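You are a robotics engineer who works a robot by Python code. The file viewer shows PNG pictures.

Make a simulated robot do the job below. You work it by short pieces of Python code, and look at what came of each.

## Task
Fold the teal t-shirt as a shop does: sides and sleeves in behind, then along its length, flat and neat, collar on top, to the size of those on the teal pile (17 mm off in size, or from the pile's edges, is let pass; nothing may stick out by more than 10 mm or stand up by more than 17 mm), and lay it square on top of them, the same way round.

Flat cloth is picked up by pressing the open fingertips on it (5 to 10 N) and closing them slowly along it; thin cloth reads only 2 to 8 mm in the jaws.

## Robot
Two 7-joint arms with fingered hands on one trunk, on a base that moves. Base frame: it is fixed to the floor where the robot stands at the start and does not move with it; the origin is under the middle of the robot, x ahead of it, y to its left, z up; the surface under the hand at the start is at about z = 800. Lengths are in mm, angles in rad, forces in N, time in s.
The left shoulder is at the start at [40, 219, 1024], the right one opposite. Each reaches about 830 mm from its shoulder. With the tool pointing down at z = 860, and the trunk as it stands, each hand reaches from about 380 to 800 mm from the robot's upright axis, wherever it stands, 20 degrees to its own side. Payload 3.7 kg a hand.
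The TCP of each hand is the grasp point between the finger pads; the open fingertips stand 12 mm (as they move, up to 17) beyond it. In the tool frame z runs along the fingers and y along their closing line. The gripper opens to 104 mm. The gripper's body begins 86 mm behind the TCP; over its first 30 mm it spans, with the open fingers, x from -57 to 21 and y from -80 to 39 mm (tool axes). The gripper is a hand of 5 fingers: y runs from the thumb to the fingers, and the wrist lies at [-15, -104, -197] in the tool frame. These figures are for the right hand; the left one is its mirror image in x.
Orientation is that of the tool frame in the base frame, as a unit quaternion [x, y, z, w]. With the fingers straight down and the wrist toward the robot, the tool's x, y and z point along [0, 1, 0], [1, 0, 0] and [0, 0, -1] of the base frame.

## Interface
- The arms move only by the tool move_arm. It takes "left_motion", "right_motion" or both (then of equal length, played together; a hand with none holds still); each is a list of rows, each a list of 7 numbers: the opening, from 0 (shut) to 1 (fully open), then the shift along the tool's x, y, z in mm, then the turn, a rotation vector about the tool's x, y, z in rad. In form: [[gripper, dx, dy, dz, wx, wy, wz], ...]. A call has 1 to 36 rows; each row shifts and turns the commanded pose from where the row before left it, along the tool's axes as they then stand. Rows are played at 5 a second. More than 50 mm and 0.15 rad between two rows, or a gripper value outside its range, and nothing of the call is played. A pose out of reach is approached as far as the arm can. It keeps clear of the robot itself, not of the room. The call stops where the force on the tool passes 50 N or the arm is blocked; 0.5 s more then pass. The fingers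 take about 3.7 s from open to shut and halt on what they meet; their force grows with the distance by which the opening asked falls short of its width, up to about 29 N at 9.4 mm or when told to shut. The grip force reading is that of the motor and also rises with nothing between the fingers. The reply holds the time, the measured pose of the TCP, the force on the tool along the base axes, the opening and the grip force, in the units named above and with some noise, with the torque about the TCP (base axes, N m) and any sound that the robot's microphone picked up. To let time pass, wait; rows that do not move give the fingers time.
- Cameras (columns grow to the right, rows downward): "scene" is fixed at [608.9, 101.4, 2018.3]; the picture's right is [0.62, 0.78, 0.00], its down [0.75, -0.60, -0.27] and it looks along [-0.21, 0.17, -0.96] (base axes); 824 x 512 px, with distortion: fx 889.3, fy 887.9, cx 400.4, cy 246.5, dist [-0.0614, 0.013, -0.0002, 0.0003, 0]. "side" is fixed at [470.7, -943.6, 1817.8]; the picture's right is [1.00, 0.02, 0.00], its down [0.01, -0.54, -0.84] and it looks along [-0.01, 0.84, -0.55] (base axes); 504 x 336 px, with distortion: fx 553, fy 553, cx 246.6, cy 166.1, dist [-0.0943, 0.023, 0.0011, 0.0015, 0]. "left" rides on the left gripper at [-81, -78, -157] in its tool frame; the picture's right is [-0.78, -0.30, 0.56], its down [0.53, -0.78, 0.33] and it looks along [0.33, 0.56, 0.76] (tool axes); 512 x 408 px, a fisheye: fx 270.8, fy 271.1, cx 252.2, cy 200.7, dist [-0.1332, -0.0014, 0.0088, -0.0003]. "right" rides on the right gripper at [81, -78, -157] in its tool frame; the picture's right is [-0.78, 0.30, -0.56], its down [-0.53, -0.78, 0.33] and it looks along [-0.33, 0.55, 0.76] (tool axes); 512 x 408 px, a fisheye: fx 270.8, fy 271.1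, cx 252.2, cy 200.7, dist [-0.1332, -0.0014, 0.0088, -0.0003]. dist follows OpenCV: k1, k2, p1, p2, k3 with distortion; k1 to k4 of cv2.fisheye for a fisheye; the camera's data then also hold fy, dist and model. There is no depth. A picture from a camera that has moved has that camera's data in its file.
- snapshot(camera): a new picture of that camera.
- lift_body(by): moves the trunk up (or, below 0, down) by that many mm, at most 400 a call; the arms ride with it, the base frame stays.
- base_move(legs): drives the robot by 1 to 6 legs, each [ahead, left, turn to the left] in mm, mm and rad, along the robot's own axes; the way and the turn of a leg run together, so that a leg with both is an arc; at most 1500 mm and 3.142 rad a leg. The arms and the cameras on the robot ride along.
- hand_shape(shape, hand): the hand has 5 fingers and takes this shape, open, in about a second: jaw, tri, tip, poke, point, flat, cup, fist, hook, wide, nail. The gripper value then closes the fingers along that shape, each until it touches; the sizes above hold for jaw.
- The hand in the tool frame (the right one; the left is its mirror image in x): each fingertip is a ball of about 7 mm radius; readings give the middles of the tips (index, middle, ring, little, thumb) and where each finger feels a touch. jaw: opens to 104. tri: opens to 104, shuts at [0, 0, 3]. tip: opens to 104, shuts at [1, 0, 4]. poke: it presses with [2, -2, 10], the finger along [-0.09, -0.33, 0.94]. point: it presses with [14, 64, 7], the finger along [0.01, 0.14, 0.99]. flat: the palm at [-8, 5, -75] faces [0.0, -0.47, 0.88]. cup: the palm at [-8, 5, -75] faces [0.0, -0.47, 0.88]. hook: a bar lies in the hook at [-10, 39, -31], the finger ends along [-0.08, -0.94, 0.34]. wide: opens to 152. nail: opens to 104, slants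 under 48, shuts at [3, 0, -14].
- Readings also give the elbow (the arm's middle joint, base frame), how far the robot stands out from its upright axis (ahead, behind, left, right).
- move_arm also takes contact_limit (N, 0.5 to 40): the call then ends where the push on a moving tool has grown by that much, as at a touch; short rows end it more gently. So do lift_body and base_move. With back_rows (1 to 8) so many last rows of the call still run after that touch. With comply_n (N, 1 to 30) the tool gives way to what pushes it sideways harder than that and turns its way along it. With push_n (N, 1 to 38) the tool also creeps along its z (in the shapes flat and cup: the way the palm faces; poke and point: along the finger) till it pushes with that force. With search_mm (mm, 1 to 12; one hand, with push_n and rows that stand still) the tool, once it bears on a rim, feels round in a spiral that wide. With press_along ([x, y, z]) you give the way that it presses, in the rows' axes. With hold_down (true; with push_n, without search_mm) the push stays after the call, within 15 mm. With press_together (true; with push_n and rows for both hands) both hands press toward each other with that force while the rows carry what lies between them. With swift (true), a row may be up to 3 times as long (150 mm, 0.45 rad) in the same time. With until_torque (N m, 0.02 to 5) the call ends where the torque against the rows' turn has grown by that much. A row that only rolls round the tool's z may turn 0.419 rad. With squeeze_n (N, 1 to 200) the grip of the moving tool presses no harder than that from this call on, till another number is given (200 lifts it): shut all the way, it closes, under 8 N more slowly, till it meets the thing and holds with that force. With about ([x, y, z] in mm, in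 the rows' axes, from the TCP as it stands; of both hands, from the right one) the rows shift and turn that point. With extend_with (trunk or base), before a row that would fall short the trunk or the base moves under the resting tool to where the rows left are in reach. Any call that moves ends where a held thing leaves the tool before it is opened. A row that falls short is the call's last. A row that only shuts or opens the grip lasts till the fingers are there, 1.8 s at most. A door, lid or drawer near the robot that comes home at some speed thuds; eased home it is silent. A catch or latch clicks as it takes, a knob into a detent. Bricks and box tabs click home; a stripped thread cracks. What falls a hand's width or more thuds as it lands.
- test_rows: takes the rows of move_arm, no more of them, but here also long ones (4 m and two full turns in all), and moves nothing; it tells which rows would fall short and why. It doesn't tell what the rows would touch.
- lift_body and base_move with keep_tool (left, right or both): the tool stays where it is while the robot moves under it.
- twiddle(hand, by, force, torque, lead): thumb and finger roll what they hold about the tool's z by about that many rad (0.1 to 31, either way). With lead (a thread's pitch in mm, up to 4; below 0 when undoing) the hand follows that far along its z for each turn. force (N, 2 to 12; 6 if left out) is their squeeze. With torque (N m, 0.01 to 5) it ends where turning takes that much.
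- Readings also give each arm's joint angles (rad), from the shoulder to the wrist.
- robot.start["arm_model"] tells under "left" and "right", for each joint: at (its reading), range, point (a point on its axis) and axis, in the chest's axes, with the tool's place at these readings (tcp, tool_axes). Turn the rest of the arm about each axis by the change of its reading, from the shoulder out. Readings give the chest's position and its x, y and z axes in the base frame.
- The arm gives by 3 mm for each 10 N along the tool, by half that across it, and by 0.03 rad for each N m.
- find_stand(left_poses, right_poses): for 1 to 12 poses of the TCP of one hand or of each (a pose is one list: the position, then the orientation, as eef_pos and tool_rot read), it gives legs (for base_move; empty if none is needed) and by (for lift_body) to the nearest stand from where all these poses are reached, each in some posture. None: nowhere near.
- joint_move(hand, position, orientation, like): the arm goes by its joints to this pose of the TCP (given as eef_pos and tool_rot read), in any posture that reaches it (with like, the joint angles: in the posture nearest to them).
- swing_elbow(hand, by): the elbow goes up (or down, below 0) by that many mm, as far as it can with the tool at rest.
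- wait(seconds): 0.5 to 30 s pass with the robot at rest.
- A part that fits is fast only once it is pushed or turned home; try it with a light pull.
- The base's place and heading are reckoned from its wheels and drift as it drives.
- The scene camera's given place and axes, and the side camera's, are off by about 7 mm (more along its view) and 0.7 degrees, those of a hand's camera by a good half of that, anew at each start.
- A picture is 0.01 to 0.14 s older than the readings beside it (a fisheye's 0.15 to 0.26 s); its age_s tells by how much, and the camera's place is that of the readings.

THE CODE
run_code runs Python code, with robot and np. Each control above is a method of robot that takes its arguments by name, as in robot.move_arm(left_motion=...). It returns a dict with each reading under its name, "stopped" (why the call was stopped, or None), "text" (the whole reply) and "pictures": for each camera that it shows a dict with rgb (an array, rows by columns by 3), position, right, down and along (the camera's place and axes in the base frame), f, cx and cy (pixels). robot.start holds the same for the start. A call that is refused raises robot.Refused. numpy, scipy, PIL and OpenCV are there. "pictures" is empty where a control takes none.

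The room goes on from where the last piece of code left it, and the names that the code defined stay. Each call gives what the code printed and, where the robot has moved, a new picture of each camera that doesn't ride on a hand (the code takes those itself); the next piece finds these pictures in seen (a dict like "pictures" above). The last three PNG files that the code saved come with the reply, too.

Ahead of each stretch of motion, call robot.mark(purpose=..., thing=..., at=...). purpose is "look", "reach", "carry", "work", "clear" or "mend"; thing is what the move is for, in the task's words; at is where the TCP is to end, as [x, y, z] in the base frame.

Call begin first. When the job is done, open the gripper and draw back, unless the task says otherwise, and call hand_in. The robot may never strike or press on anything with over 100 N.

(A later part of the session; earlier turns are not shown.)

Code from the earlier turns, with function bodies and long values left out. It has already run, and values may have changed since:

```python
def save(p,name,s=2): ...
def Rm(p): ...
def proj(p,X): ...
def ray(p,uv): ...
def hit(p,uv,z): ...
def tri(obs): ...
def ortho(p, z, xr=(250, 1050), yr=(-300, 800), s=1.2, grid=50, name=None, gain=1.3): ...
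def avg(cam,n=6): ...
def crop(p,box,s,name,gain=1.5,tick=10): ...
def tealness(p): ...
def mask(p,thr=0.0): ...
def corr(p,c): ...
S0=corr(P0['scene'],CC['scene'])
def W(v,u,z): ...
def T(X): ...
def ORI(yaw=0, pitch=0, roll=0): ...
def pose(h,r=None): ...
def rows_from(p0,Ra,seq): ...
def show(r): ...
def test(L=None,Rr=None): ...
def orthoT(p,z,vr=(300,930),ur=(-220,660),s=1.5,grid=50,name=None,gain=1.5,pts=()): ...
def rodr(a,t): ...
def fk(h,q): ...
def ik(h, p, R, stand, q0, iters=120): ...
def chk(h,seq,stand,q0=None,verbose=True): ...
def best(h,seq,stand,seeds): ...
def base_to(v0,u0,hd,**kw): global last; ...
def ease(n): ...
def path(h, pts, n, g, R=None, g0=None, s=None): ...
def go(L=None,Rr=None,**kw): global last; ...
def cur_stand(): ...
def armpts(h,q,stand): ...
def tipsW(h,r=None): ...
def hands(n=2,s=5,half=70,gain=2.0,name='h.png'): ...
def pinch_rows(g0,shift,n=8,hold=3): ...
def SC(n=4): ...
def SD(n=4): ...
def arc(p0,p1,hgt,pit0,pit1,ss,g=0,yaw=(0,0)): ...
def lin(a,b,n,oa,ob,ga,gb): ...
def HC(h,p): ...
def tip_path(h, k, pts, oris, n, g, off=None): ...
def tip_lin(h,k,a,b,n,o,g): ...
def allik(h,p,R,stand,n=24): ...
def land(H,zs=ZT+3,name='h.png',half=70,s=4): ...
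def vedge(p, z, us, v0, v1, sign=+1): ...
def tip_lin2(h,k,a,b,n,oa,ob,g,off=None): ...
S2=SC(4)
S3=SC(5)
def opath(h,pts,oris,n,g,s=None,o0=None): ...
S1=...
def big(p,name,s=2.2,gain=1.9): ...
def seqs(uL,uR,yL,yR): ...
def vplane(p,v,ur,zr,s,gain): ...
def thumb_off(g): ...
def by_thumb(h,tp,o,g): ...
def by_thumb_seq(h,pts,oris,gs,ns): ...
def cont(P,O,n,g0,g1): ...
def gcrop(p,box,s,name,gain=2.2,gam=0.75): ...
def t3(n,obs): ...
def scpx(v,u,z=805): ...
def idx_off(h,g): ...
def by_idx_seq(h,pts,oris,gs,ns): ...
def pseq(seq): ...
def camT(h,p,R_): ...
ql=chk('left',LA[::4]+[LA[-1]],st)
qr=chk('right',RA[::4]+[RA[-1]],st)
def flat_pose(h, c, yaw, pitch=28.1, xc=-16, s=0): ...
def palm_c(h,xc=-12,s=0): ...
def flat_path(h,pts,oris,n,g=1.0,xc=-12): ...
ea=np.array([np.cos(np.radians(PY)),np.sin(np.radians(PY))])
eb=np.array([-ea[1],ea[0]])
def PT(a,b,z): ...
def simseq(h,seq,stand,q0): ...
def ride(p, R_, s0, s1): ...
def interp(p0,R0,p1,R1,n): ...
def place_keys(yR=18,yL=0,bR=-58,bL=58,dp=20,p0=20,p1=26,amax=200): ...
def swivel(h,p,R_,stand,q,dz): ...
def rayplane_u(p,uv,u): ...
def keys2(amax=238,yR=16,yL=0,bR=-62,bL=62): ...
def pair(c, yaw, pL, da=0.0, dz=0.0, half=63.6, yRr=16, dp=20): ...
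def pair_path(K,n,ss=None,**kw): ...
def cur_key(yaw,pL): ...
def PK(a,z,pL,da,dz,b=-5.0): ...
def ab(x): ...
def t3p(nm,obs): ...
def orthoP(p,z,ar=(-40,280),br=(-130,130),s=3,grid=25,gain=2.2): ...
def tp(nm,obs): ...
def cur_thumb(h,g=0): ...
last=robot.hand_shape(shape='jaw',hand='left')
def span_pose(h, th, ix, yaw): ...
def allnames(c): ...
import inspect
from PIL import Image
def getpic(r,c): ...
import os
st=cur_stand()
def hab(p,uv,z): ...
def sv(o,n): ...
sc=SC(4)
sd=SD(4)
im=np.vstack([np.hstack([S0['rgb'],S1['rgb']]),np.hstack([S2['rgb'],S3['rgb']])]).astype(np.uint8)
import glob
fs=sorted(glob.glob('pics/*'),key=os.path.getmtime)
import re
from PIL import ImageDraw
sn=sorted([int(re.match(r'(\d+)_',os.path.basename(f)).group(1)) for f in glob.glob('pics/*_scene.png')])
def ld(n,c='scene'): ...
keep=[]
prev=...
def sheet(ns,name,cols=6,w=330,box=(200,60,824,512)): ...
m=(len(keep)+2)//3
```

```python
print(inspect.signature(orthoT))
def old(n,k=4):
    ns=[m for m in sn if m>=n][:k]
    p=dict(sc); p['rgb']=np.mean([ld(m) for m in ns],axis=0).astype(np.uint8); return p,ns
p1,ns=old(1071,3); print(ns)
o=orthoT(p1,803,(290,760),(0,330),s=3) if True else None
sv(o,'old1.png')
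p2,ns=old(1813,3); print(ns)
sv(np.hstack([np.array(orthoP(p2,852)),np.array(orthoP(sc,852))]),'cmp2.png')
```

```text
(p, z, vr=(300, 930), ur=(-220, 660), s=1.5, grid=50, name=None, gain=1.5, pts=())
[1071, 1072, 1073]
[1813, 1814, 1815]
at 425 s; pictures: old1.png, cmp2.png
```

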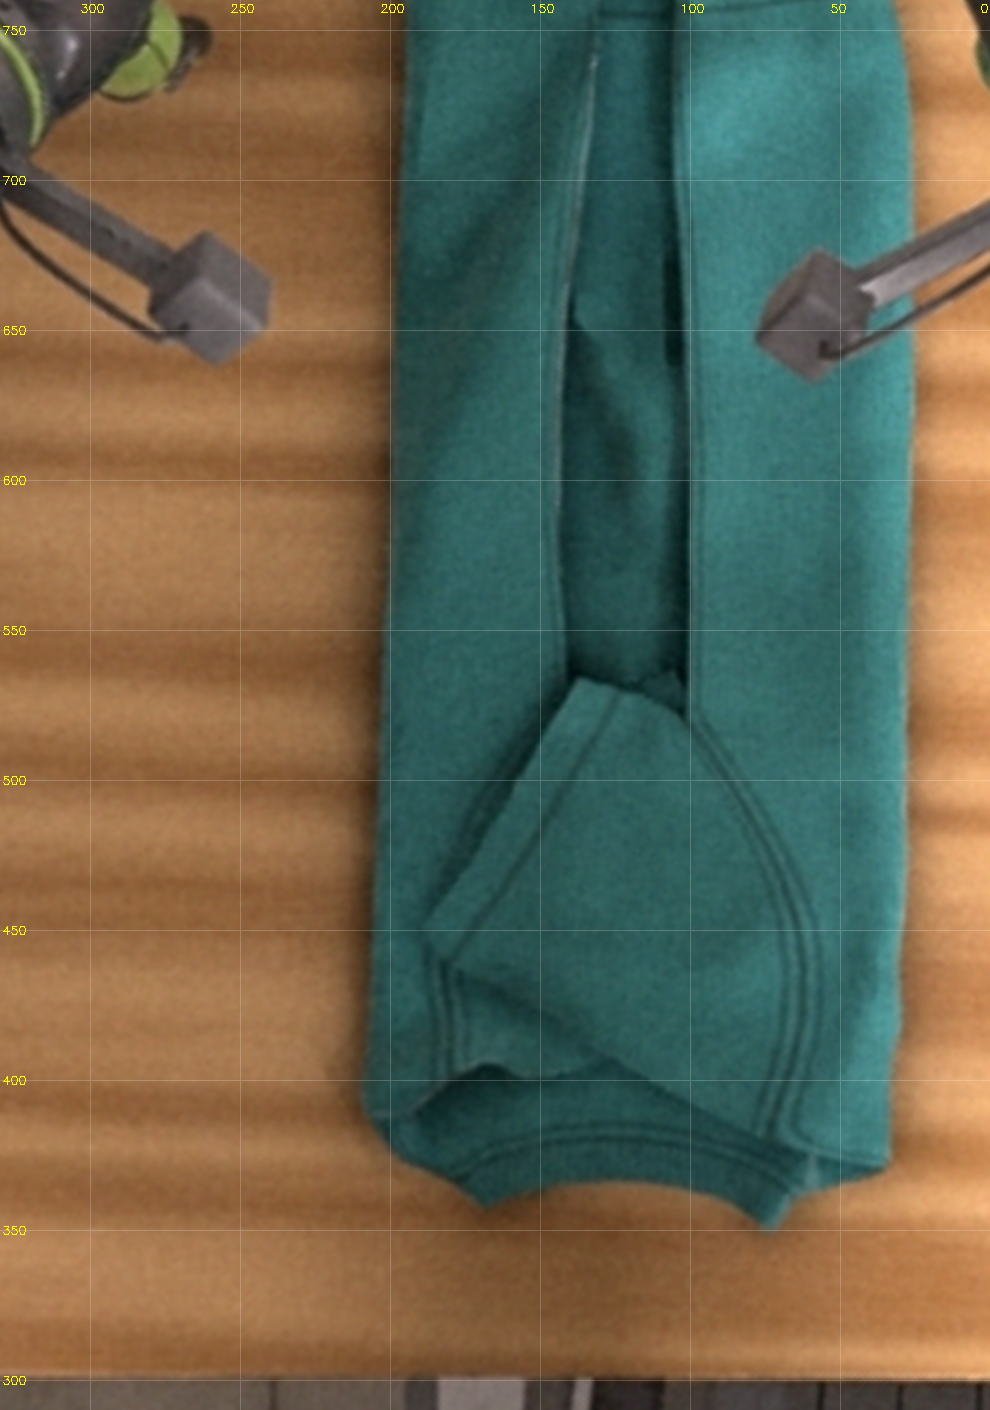

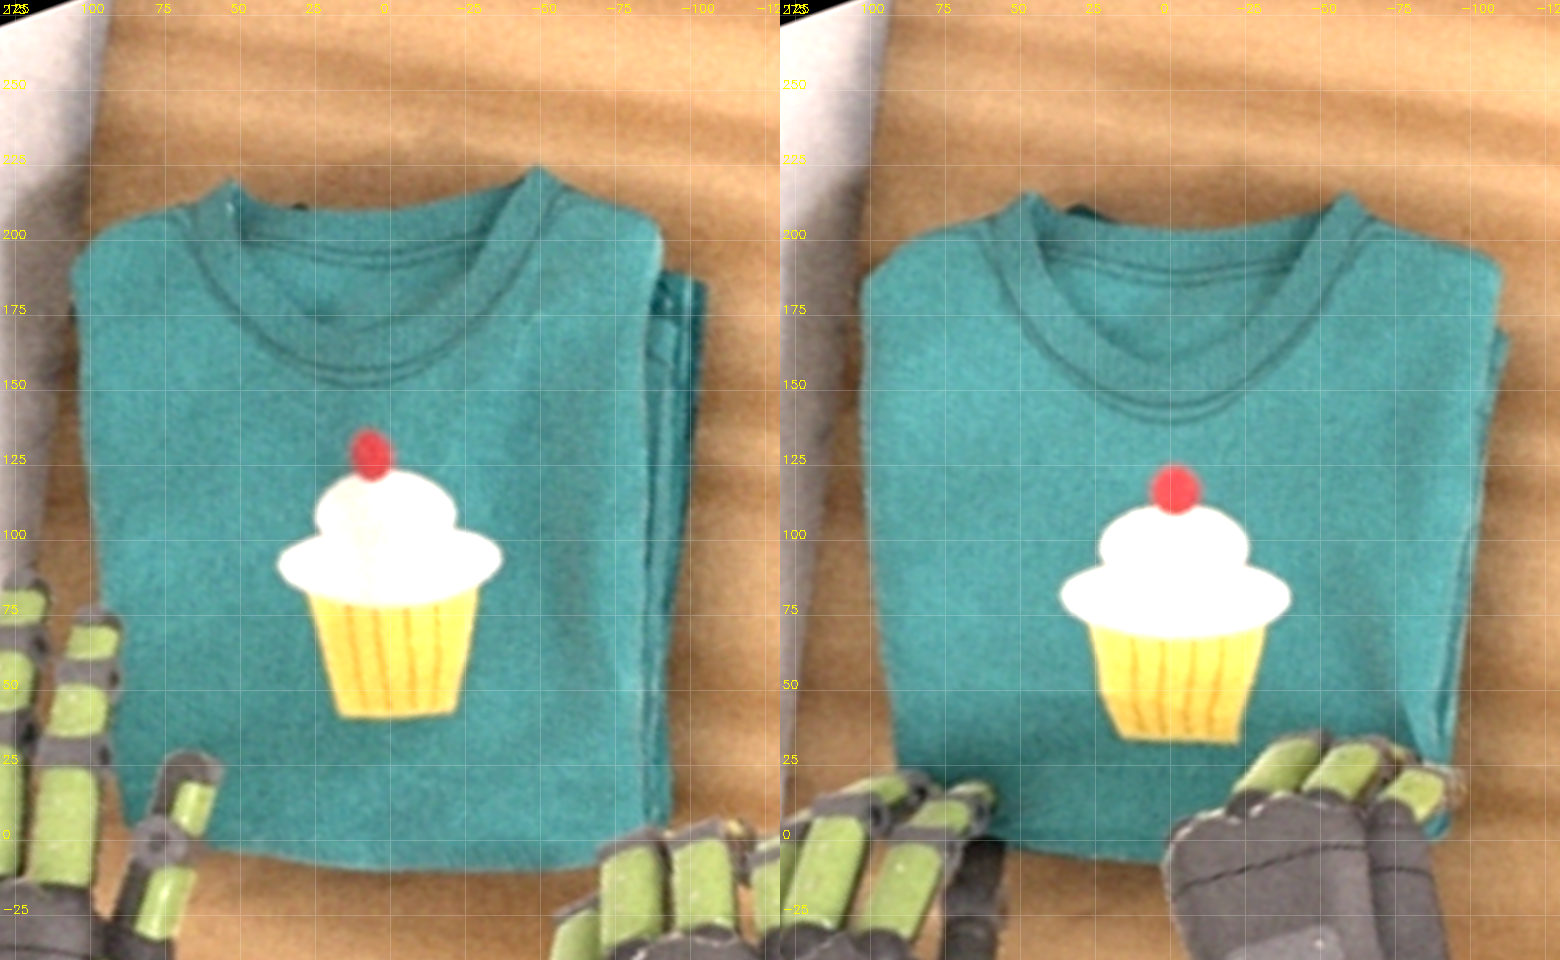

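```python
print(last['stands out'], last['trunk travel left (down, up)'])
k0=cur_key(7.6,48); print(np.round(k0,1))
k1=list(k0); d=-2*ea+3.5*eb
k1[0]+=d[0]; k1[1]+=d[1]; k1[3]=7.6+3.6
km=[(x+y)/2 for x,y in zip(k0,k1)]
L4,R4=pair_path([k0,km,k1],5,dp=-21,half=62.6)
print(ab(T(L4[-1][0])),ab(T(R4[-1][0])),ab(T(pose('left')[0])),ab(T(pose('right')[0])))
robot.mark(purpose='carry',thing='teal t-shirt',at=[float(x) for x in L4[-1][0]])
r=go(L4,R4)
sc=SC(4); sd=SD(4)
gcrop(sd,(200,80,340,200),7,'sd_c4.png')
sv(orthoP(sc,852,br=(-130,140)),'or4.png')
```

```text
[620.0, 370.0, 500.0, 270.0] [-364.0, 107.0]
half 62.4
[589.9 487.1 859.5   7.6  48.  -10.8  -4.6]
[ -3.3  65.7 857.2] [ 15.3 -58.6 861.8] [  2.6  62.4 857.2] [ 13.4 -62.3 861.8]
left vuz [569.7 550.4 856.7] F [1.2, 0.1, -0.1] open 8.1 grip 14.1 elbow [ 65. 486. 876.] q [0.182, 0.641, -0.304, 1.806, 0.264, -0.293, 0.412]
right vuz [605.8 429.9 860.6] F [0.1, 0.0, 1.6] open 0.0 grip 11.6 elbow [ 542.   54. 1017.] q [1.222, -0.01, -1.609, 1.466, 0.101, -1.468, 1.597]
t 426.7 stopped None base [127.3, 116.7, 0.754] chest [125.2, 120.2, 1125.6]
at 427 s; pictures: scene, side, sd_c4.png, or4.png
```

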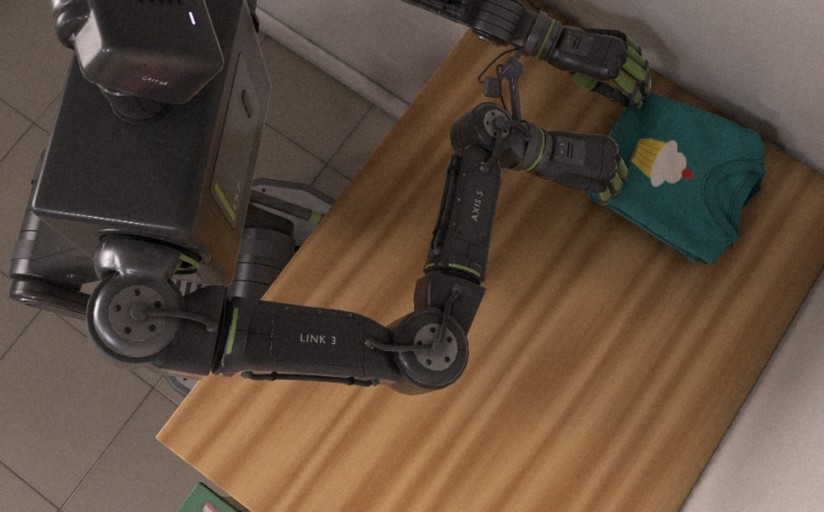

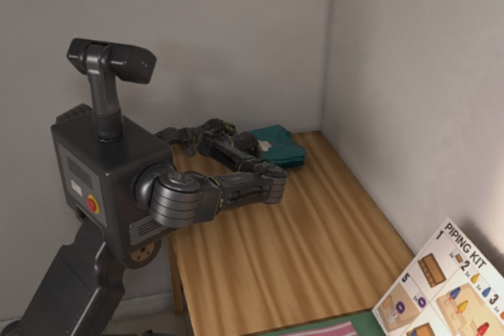

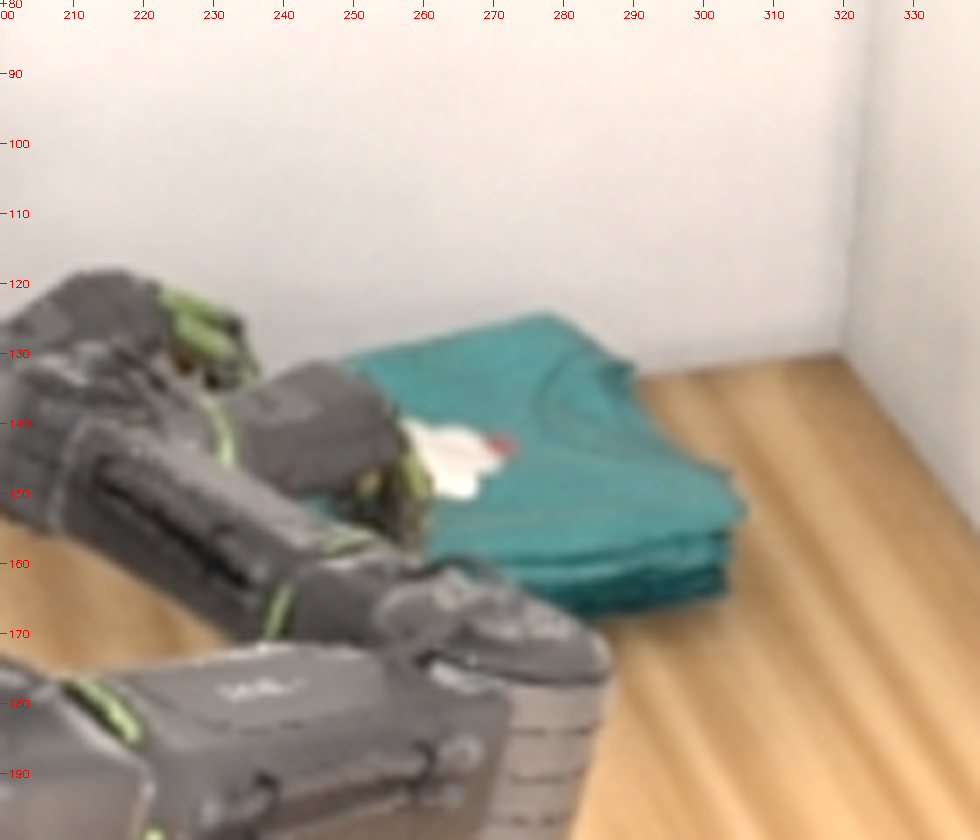

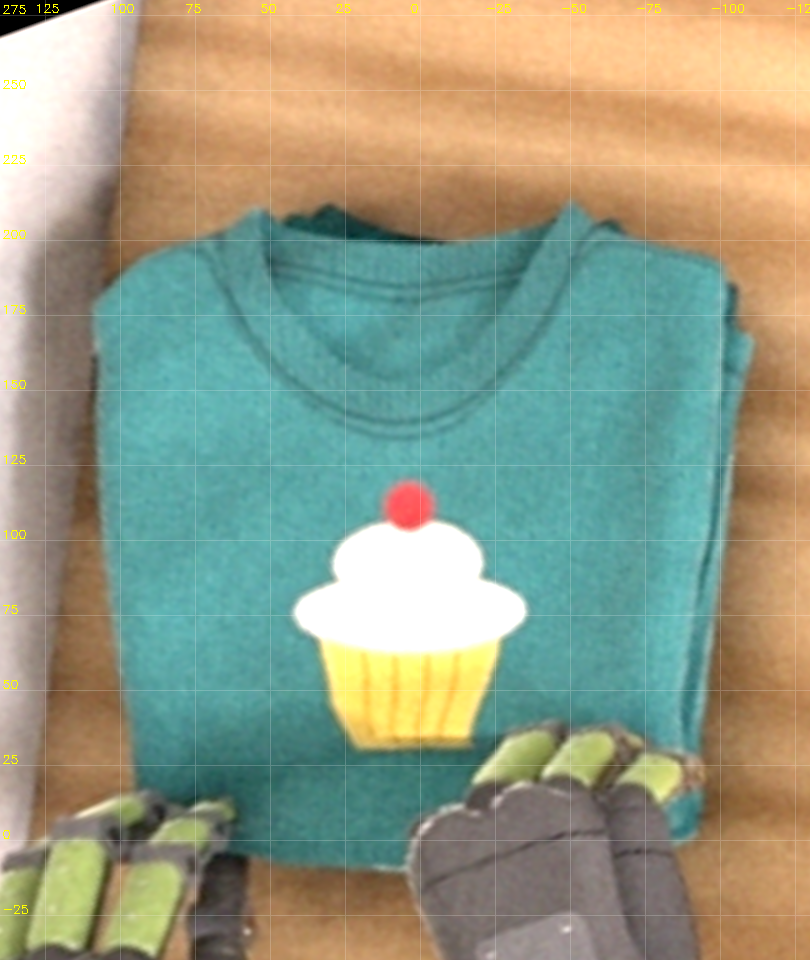

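```python
tp('hem R',[(sc,(692.5,260.5)),(sd,(296,163))])
ns=[n for n in sn if 1740<=n<=1890]; print(ns)
# group consecutive
grp=[];
for n in ns:
    if grp and n-grp[-1][-1]<=1: grp[-1].append(n)
    else: grp.append([n])
grp=[g for g in grp if len(g)>=2]; print(grp)
ims=[]
for g in grp[:10]:
    p=dict(sc); p['rgb']=np.mean([ld(m) for m in g],axis=0).astype(np.uint8)
    o=Image.fromarray(np.array(orthoP(p,856,ar=(-50,250),br=(-120,120),s=2))); ImageDraw.Draw(o).text((200,20),str(g[0]),fill=(255,0,0)); ims.append(np.array(o))
while len(ims)%4: ims.append(np.zeros_like(ims[0]))
sv(np.vstack([np.hstack(ims[i:i+4]) for i in range(0,len(ims),4)]),'drag.png')
```

```text
hem R abz [168.4 -92.3 815.1] [[-2.4, -3.4], [1.7, 0.2]]
[1740, 1742, 1744, 1747, 1748, 1749, 1750, 1751, 1752, 1753, 1754, 1777, 1785, 1787, 1788, 1789, 1790, 1791, 1792, 1793, 1794, 1795, 1797, 1798, 1799, 1800, 1801, 1802, 1803, 1804, 1811, 1813, 1814, 1815, 1816, 1817, 1818, 1819, 1820, 1833, 1835, 1837, 1838, 1839, 1840, 1841, 1842, 1843, 1844, 1861, 1863, 1864, 1865, 1866, 1867, 1868, 1869, 1870, 1887, 1889, 1890]
[[1747, 1748, 1749, 1750, 1751, 1752, 1753, 1754], [1787, 1788, 1789, 1790, 1791, 1792, 1793, 1794, 1795], [1797, 1798, 1799, 1800, 1801, 1802, 1803, 1804], [1813, 1814, 1815, 1816, 1817, 1818, 1819, 1820], [1837, 1838, 1839, 1840, 1841, 1842, 1843, 1844], [1863, 1864, 1865, 1866, 1867, 1868, 1869, 1870], [1889, 1890]]
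at 427 s; pictures: drag.png
```

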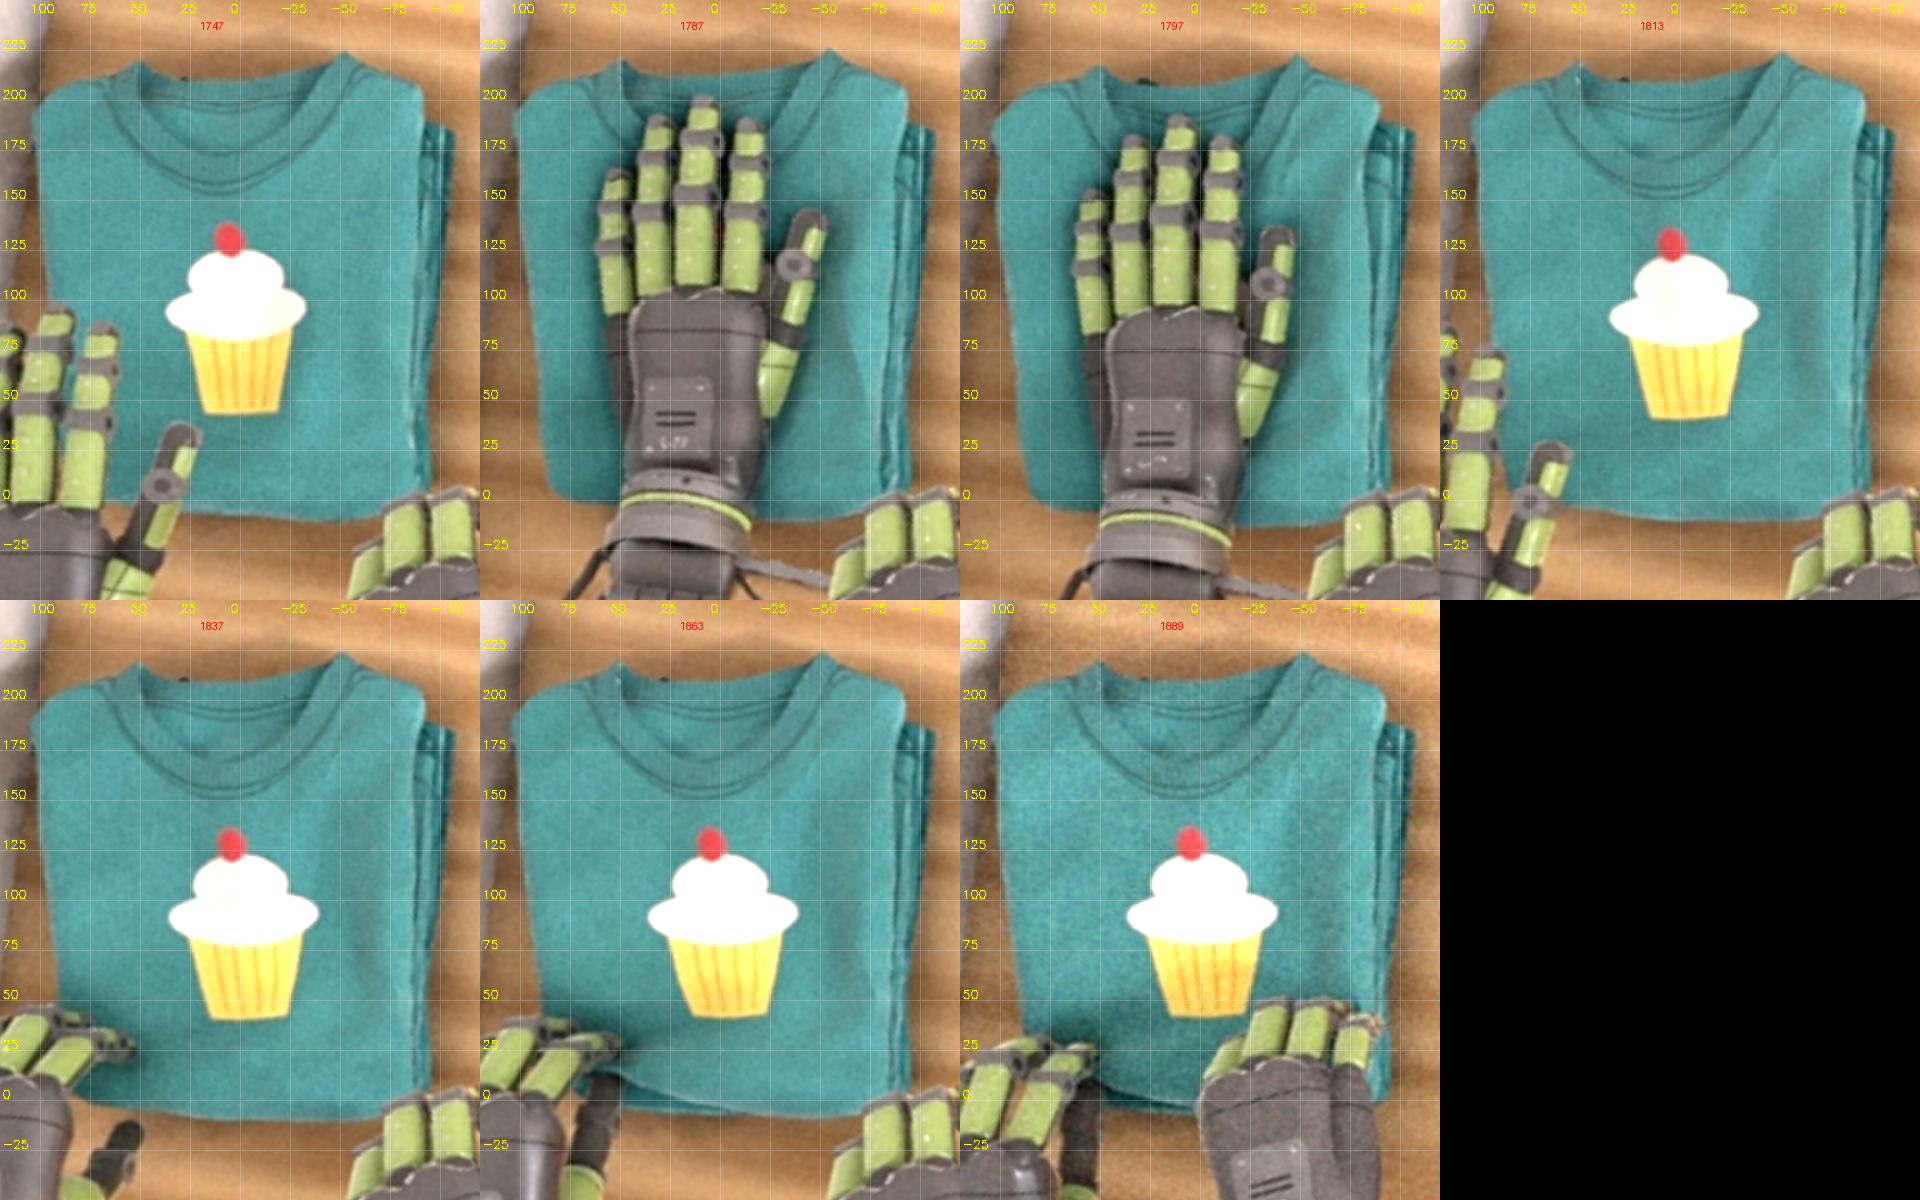

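```python
from scipy.spatial.transform import Rotation as Rot
def ORT(yaw,pitch,tilt=0): return ORI(yaw,pitch)*Rot.from_rotvec([0,np.radians(tilt),0])
print(type(ORI(0,0)), thumb_off(0),thumb_off(0.38),thumb_off(1),idx_off(0),idx_off(1))
print(robot.start['arm_model']['left'][0] if isinstance(robot.start['arm_model']['left'],list) else {k:(v if k!='joints' else v[:2]) for k,v in robot.start['arm_model']['left'].items()})
st=cur_stand(); print(st)
ql=np.array(last['left_joint angles']); qr=np.array(last['right_joint angles'])
def lerp_seq(h,p1,R1,n=8,p0=None,R0_=None,g=0.5):
    if p0 is None: p0,R0_=pose(h)[:2]
    dv=(R0_.inv()*R1).as_rotvec()
    return [(p0+(p1-p0)*(i+1)/n, R0_*Rot.from_rotvec(dv*(i+1)/n), g) for i in range(n)]
for hd in (26.8,20,16,12):
  for cz in (1126,1080):
    s=(st[0],st[1],hd,cz); o=[]
    for pit,tl in ((0,20),(-5,20),(-10,20),(-5,0)):
        R1=ORT(7.6,pit,tl); p1=W(*PT(185,80,855))
        q,ep,er,el,wr=simseq('left',lerp_seq('left',p1,R1,10),s,ql)[-1]
        o.append((round(ep,1),round(er,3),int(el[1])))
    o2=[]
    for yw,pit in ((97,35),(85,40),(70,45)):
        R1=ORT(yw,pit,0); p1=W(*PT(160,-85,845))
        q,ep,er,el,wr=simseq('right',lerp_seq('right',p1,R1,12),s,qr)[-1]
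        o2.append((round(ep,1),round(er,3)))
    print(hd,cz,[tuple(float(x) for x in t) for t in o],[tuple(float(x) for x in t) for t in o2])
```

```text
Traceback (most recent call last):
  File "code229", line 3, in <module>
    print(type(ORI(0,0)), thumb_off(0),thumb_off(0.38),thumb_off(1),idx_off(0),idx_off(1))
                                                                    ~~~~~~~^^^
TypeError: idx_off() missing 1 required positional argument: 'g'
at 427 s; pictures: none, as the robot has not moved
```

```python
print(type(ORI(0,0)), thumb_off(0),thumb_off(0.38),thumb_off(1),idx_off('left',0),idx_off('left',1))
am=robot.start['arm_model']['left']; print(str(am)[:700])
st=cur_stand(); print(st)
ql=np.array(last['left_joint angles']); qr=np.array(last['right_joint angles'])
def lerp_seq(h,p1,R1,n=8,p0=None,R0_=None,g=0.5):
    if p0 is None: p0,R0_=pose(h)[:2]
    dv=(R0_.inv()*R1).as_rotvec()
    return [(p0+(p1-p0)*(i+1)/n, R0_*Rot.from_rotvec(dv*(i+1)/n), g) for i in range(n)]
for hd in (26.8,20,16,12):
  for cz in (1126,1080):
    s=(st[0],st[1],hd,cz); o=[]
    for pit,tl in ((0,20),(-5,20),(-10,20),(-5,0)):
        R1=ORT(7.6,pit,tl); p1=W(*PT(185,80,855))
        q,ep,er,el,wr=simseq('left',lerp_seq('left',p1,R1,10),s,ql)[-1]
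        o.append((round(ep,1),round(er,3),int(el[1])))
    o2=[]
    for yw,pit in ((97,35),(85,40),(70,45)):
        R1=ORT(yw,pit,0); p1=W(*PT(160,-85,845))
        q,ep,er,el,wr=simseq('right',lerp_seq('right',p1,R1,12),s,qr)[-1]
        o2.append((round(ep,1),round(er,3)))
    print(hd,cz,[tuple(float(x) for x in t) for t in o],[tuple(float(x) for x in t) for t in o2])
```

```text
<class 'scipy.spatial.transform._rotation.Rotation'> [ 0.  -8.   2.5] [  0.   -27.76   2.5 ] [  0.  -60.    2.5] [-6.   7.   3.8] [-6.  59.   3.8]
{'at': [0.10612, 1.82928, 0.6648, 1.62246, 1.80327, -1.67517, 0.20839], 'range': [[-1.15192, 2.96706], [-0.40143, 2.56563], [-2.56563, 2.56563], [0.03491, 2.51327], [-2.86234, 2.86234], [-2.00713, 2.00713], [-3.00197, 3.00197]], 'point': [[39.4, 148.5, 0.9], [39.4, 217.0, 1.1], [36.8, 309.0, 25.4], [45.2, 520.3, 95.9], [112.8, 519.9, 163.7], [256.1, 478.3, 295.6], [288.8, 478.3, 251.4]], 'axis': [[0.0, -1.0, -0.0021], [0.9943, -0.0002, 0.1065], [0.0272, -0.9662, -0.2562], [0.6944, 0.2027, -0.6905], [-0.7195, 0.2087, -0.6624], [-0.1696, -0.9777, -0.1239], [-0.5948, 0.0013, 0.8039]], 'slides': [False, False, False, False, False, False, False], 'tcp': [358.7, 463.2, 97.4], 'tool_axes': [[0.0033
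(np.float64(154.0156318993217), np.float64(80.01415581415975), np.float64(26.821017752864073), 1125.6)
26.8 1126 [(7.3, 0.021, 402.0), (21.8, 0.021, 431.0), (30.5, 0.042, 403.0), (39.6, 0.025, 428.0)] [(13.6, 0.018), (0.0, 0.0), (0.0, 0.0)]
26.8 1080 [(1.7, 0.003, 411.0), (17.4, 0.023, 434.0), (30.3, 0.033, 399.0), (31.2, 0.04, 435.0)] [(1.8, 0.004), (0.1, 0.0), (0.1, 0.0)]
20 1126 [(0.0, 0.0, 461.0), (0.1, 0.0, 437.0), (13.3, 0.039, 404.0), (16.8, 0.017, 466.0)] [(37.2, 0.034), (4.2, 0.007), (0.3, 0.0)]
20 1080 [(0.0, 0.0, 468.0), (0.3, 0.0, 447.0), (29.8, 0.086, 400.0), (11.8, 0.022, 439.0)] [(26.8, 0.027), (0.1, 0.0), (0.1, 0.0)]
16 1126 [(0.2, 0.0, 477.0), (0.0, 0.0, 463.0), (0.2, 0.0, 435.0), (1.7, 0.004, 451.0)] [(50.8, 0.047), (17.5, 0.016), (0.0, 0.0)]
16 1080 [(0.2, 0.0, 484.0), (0.0, 0.0, 470.0), (0.1, 0.0, 445.0), (0.2, 0.0, 462.0)] [(40.3, 0.04), (6.1, 0.009), (0.1, 0.0)]
12 1126 [(0.1, 0.0, 489.0), (0.0, 0.0, 479.0), (0.1, 0.0, 463.0), (0.2, 0.0, 487.0)] [(64.4, 0.061), (35.8, 0.028), (0.3, 0.0)]
12 1080 [(0.1, 0.0, 497.0), (0.2, 0.0, 486.0), (0.0, 0.0, 470.0), (0.1, 0.0, 492.0)] [(53.1, 0.05), (22.6, 0.021), (0.3, 0.0)]
at 427 s; pictures: none, as the robot has not moved
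```

```python
def rel_seq(h,da,z,g1=0.36,n=9):
    p0,Rr0=pose(h)[:2]
    th0=ab(cur_thumb(h)); off0=np.array(last[h+'_fingertips'][4],float); off0[0]=0
    g0=max(0,(-off0[1]-8)/52)
    seq=[]
    for i in range(1,n+1):
        s=i/n; g=g1*min(1,s*1.25); g=max(g,0.0)
        off=np.array(thumb_off(g),float)
        if g<g0 or (h=='left' and g<0.04): off=off0
        e=max(0,(s-0.25)/0.75)
        pt=PT(th0[0]+da*e,th0[1],th0[2]+(z-th0[2])*min(1,s*1.5))
        seq.append((W(*pt)-Rr0.apply(off),Rr0,g))
    return seq
print(ab(cur_thumb('left')),ab(cur_thumb('right')))
Lq=rel_seq('left',-21,848); Rq=rel_seq('right',-33,849)
for l,r_ in zip(Lq,Rq):
    print(ab(T(l[0])),ab(T(r_[0])),round(l[2],2),np.round(np.linalg.norm(camT('left',l[0],l[1])-camT('right',r_[0],r_[1])),1))
```

```text
[ -7.2  65.2 849.1] [ 10.6 -60.8 854.7]
[ -1.9  65.6 858.4] [ 22.  -56.8 865. ] 0.05 68.1
[-2.000e-01  6.570e+01  8.602e+02] [ 22.  -56.8 864. ] 0.1 65.0
[-8.000e-01  6.580e+01  8.619e+02] [ 18.3 -56.8 863.1] 0.15 61.3
[ -2.2  66.  863.7] [ 16.4 -55.7 861.5] 0.2 58.0
[ -3.5  66.1 865.4] [ 13.7 -54.9 861.7] 0.25 56.1
[ -4.9  66.2 867.2] [ 11.  -54.2 862. ] 0.3 54.2
[ -6.3  66.3 869.1] [  8.3 -53.4 863.2] 0.35 53.1
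[ -9.   66.4 869.5] [  3.8 -53.2 863.4] 0.36 52.4
[-12.1  66.4 869.5] [ -1.1 -53.2 863.4] 0.36 51.9
at 427 s; pictures: none, as the robot has not moved
```

```python
def rel_seq(h,da,z,g1=0.36,n=9,dR=None):
    p0,Rr0=pose(h)[:2]
    th0=ab(cur_thumb(h)); off0=np.array(last[h+'_fingertips'][4],float); off0[0]=0
    g0=max(0,(-off0[1]-8)/52)
    seq=[]
    for i in range(1,n+1):
        s=i/n; g=g1*min(1,s*1.25)
        off=np.array(thumb_off(g),float)
        if g<g0: off=off0
        e=max(0,(s-0.25)/0.75)
        Ri=Rr0 if dR is None else Rr0*Rot.from_rotvec(np.array(dR)*s)
        pt=PT(th0[0]+da*e,th0[1],th0[2]+(z-th0[2])*min(1,s*1.5))
        seq.append((W(*pt)-Ri.apply(off),Ri,g))
    return seq
dR=(ORI(23.6,29).inv()*ORI(23.6,23)).as_rotvec()
Lq=rel_seq('left',-21,848); Rq=rel_seq('right',-33,849,dR=dR)
ds=[round(float(np.linalg.norm(camT('left',l[0],l[1])-camT('right',r_[0],r_[1]))),1) for l,r_ in zip(Lq,Rq)]
print(ds)
if min(ds)>=55:
    robot.mark(purpose='clear',thing='teal t-shirt',at=[float(x) for x in Lq[-1][0]])
    r=go(Lq,Rq)
    sc=SC(4); sd=SD(4)
    sv(orthoP(sc,852,br=(-130,140)),'or5.png')
    pl=robot.snapshot(camera='left')['pictures']['left']; pr=robot.snapshot(camera='right')['pictures']['right']
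    def hands(name,gain=1.6,s=1.8):
        im=np.hstack([pl['rgb'],pr['rgb']]).astype(float)
        im=(np.clip(im/255*gain,0,1)**0.8*255).astype(np.uint8)
        Image.fromarray(im).resize((int(im.shape[1]*s),int(im.shape[0]*s)),Image.LANCZOS).save(name)
    hands('hands_c.png')
```

```text
[70.0, 68.7, 66.8, 65.3, 65.1, 64.9, 65.4, 66.3, 67.3]
left vuz [561.4 550.2 869.9] F [0.5, 0.5, -0.5] open 37.4 grip 0.1 elbow [ 57. 490. 880.] q [0.164, 0.668, -0.281, 1.861, 0.276, -0.328, 0.424]
right vuz [588.8 433.7 860.2] F [0.4, 0.5, 0.2] open 36.3 grip 0.0 elbow [ 537.   63. 1018.] q [1.22, -0.04, -1.552, 1.45, 0.204, -1.492, 1.534]
t 429.2 stopped None base [127.3, 116.7, 0.754] chest [125.0, 120.5, 1125.6]
at 429 s; pictures: scene, side, or5.png, hands_c.png
```

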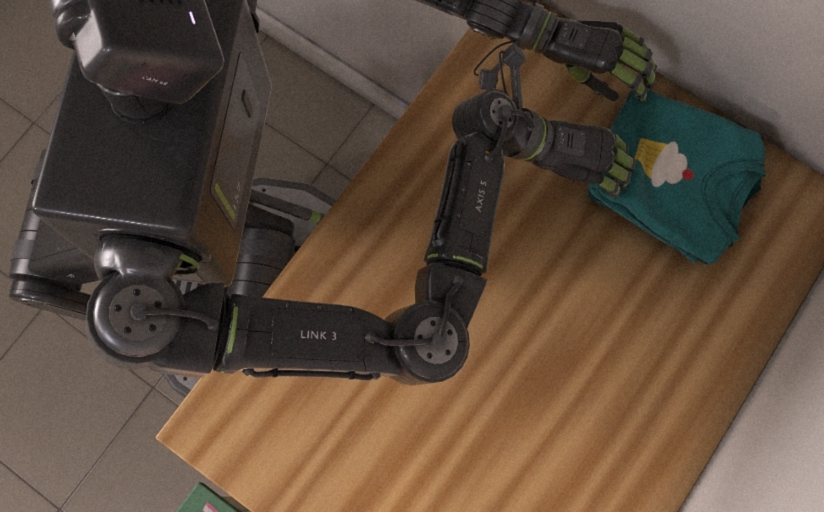

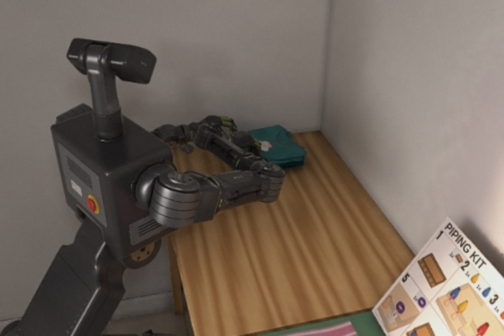

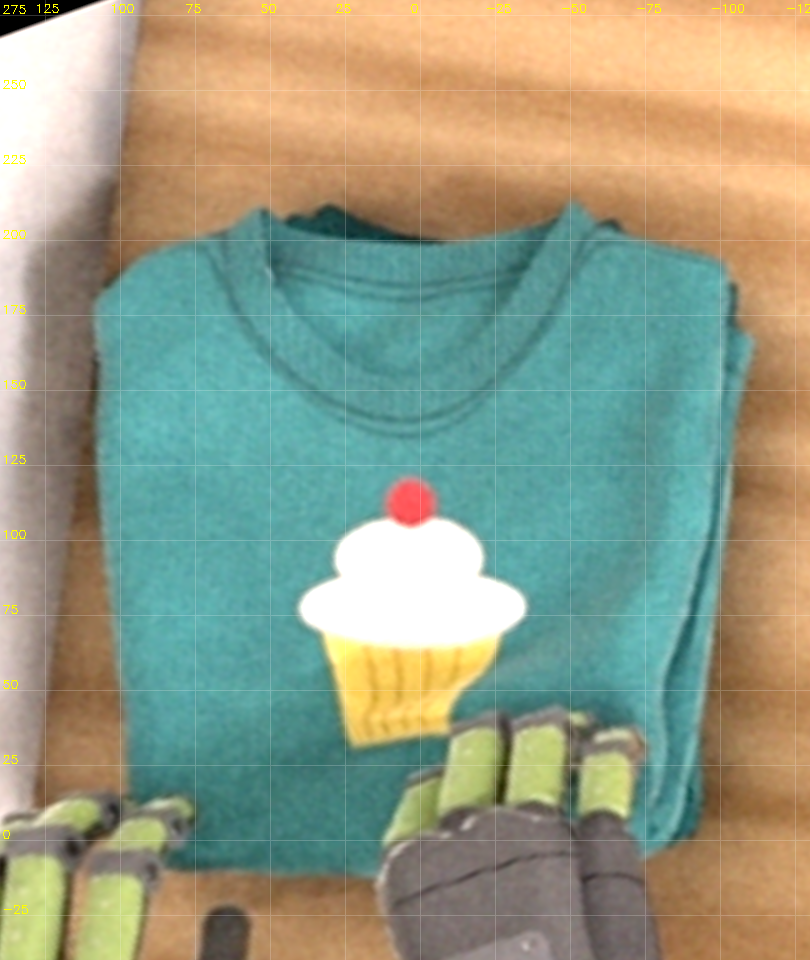

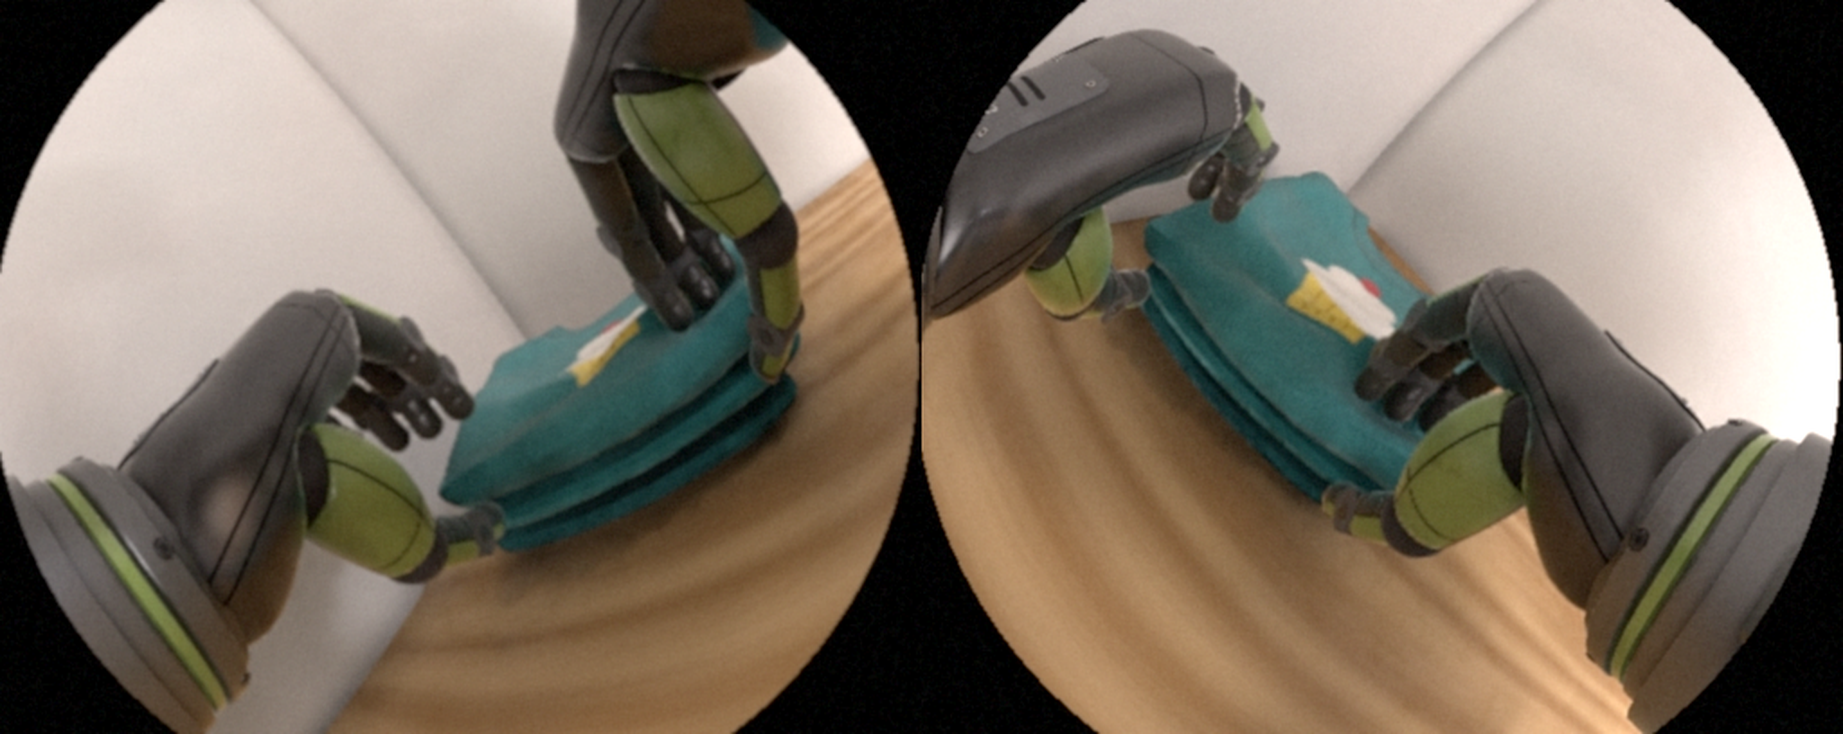

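```python
def path(h,keys,n,p0=None,R0_=None,g0=None):
    """keys: list of (table pt, Rot, grip); smooth path with n rows"""
    from scipy.interpolate import PchipInterpolator
    from scipy.spatial.transform import Slerp
    if p0 is None: p0,R0_=pose(h)[:2]
    if g0 is None: g0=last[h+'_opening']/104
    P=[np.array(p0,float)]+[W(*k[0]) for k in keys]; Rs_=[R0_]+[k[1] for k in keys]; G=[g0]+[k[2] for k in keys]
    d=[0]
    for i in range(1,len(P)):
        d.append(d[-1]+max(np.linalg.norm(P[i]-P[i-1]),250*(Rs_[i-1].inv()*Rs_[i]).magnitude(),1e-3))
    d=np.array(d)/d[-1]
    f=PchipInterpolator(d,np.array(P)); sl=Slerp(d,Rot.concatenate(Rs_))
    ss=np.linspace(0,1,n+1)[1:]; ss=0.6*ss+0.4*(1-np.cos(np.pi*ss))/2; ss[-1]=1
    return [(f(s),sl(s),float(np.clip(np.interp(s,d,G),0,1))) for s in ss]
Lq=path('left',[((563,550,900),ORI(11.2,46),0.4),((630,556,945),ORT(14,28,6),0.55)],10)
Rq=path('right',[((588,428,892),ORI(28,25),0.38),((600,375,945),ORI(52,32),0.45)],10)
ds=[round(float(np.linalg.norm(camT('left',l[0],l[1])-camT('right',r_[0],r_[1]))),1) for l,r_ in zip(Lq,Rq)]
print(ds)
o=simseq('left',Lq,cur_stand(),np.array(last['left_joint angles'])); print([(round(float(x[1]),1),int(x[3][1])) for x in o])
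o=simseq('right',Rq,cur_stand(),np.array(last['right_joint angles'])); print([(round(float(x[1]),1),int(x[3][2])) for x in o])
print([np.round(camT('left',l[0],l[1])) for l in Lq[::3]],[np.round(camT('right',l[0],l[1])) for l in Rq[::3]])
```

```text
[62.5, 58.0, 52.9, 47.8, 51.1, 64.6, 84.2, 105.6, 125.8, 142.7]
[(0.2, 495), (0.0, 501), (0.0, 508), (0.0, 514), (0.0, 521), (0.0, 526), (0.0, 529), (0.0, 530), (0.0, 529), (0.0, 527)]
[(0.1, 1020), (0.2, 1025), (0.2, 1029), (0.0, 1034), (0.0, 1040), (0.0, 1045), (0.0, 1049), (0.0, 1052), (0.0, 1055), (0.0, 1056)]
[array([412., 438., 928.]), array([423., 435., 970.]), array([ 469.,  430., 1016.]), array([ 519.,  428., 1039.])] [array([434., 444., 987.]), array([ 427.,  415., 1013.]), array([ 433.,  356., 1033.]), array([ 444.,  307., 1037.])]
at 429 s; pictures: none, as the robot has not moved
```

```python
Lq=path('left',[((563,551,895),ORI(9,51),0.4),((590,554,925),ORT(10,46,0),0.45),((635,556,945),ORT(14,30,6),0.55)],11)
Rq=path('right',[((590,426,895),ORI(28,22),0.38),((600,375,945),ORI(52,32),0.45)],11)
ds=[round(float(np.linalg.norm(camT('left',l[0],l[1])-camT('right',r_[0],r_[1]))),1) for l,r_ in zip(Lq,Rq)]
print(ds)
if min(ds)>=58:
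    robot.mark(purpose='mend',thing='teal t-shirt',at=[float(x) for x in W(*PT(185,80,858))])
    r=go(Lq,Rq)
    last=robot.base_move(legs=[[0,0,np.radians(-8.8)]])
    print(last['stopped'],cur_stand(),T(pose('left')[0]),T(pose('right')[0]),T(np.array(last['left_elbow'])))
    sc=SC(4); sd=SD(4)
    sv(orthoP(sc,852,br=(-130,140)),'or6.png')
    gcrop(sd,(200,80,340,200),7,'sd_c6.png')
    pl=robot.snapshot(camera='left')['pictures']['left']; pr=robot.snapshot(camera='right')['pictures']['right']
    hands('hands_d.png')
```

```text
[69.7, 74.9, 71.8, 61.6, 62.5, 70.7, 84.4, 100.6, 116.7, 131.1, 143.1]
left vuz [634.3 555.9 945.8] F [0.2, 0.1, -0.3] open 56.1 grip 0.1 elbow [187. 529. 940.] q [0.738, 0.593, -0.541, 1.752, 0.361, -1.004, 0.428]
right vuz [600.4 374.5 945.7] F [-0.1, 0.6, -0.1] open 46.2 grip 0.0 elbow [ 595.  -63. 1056.] q [1.328, 0.403, -1.531, 1.939, 0.195, -1.129, 1.351]
t 432.1 stopped None base [127.3, 116.8, 0.754] chest [125.9, 120.2, 1126.5]
None (np.float64(154.71542128720958), np.float64(79.91269245821508), np.float64(17.768284589797062), 1126.5) [702.81972056 475.49956928 945.9       ] [640.63659649 301.88920357 945.6       ] [256.7809367  518.63625071 940.        ]
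at 433 s; pictures: scene, side, or6.png, sd_c6.png, hands_d.png
```

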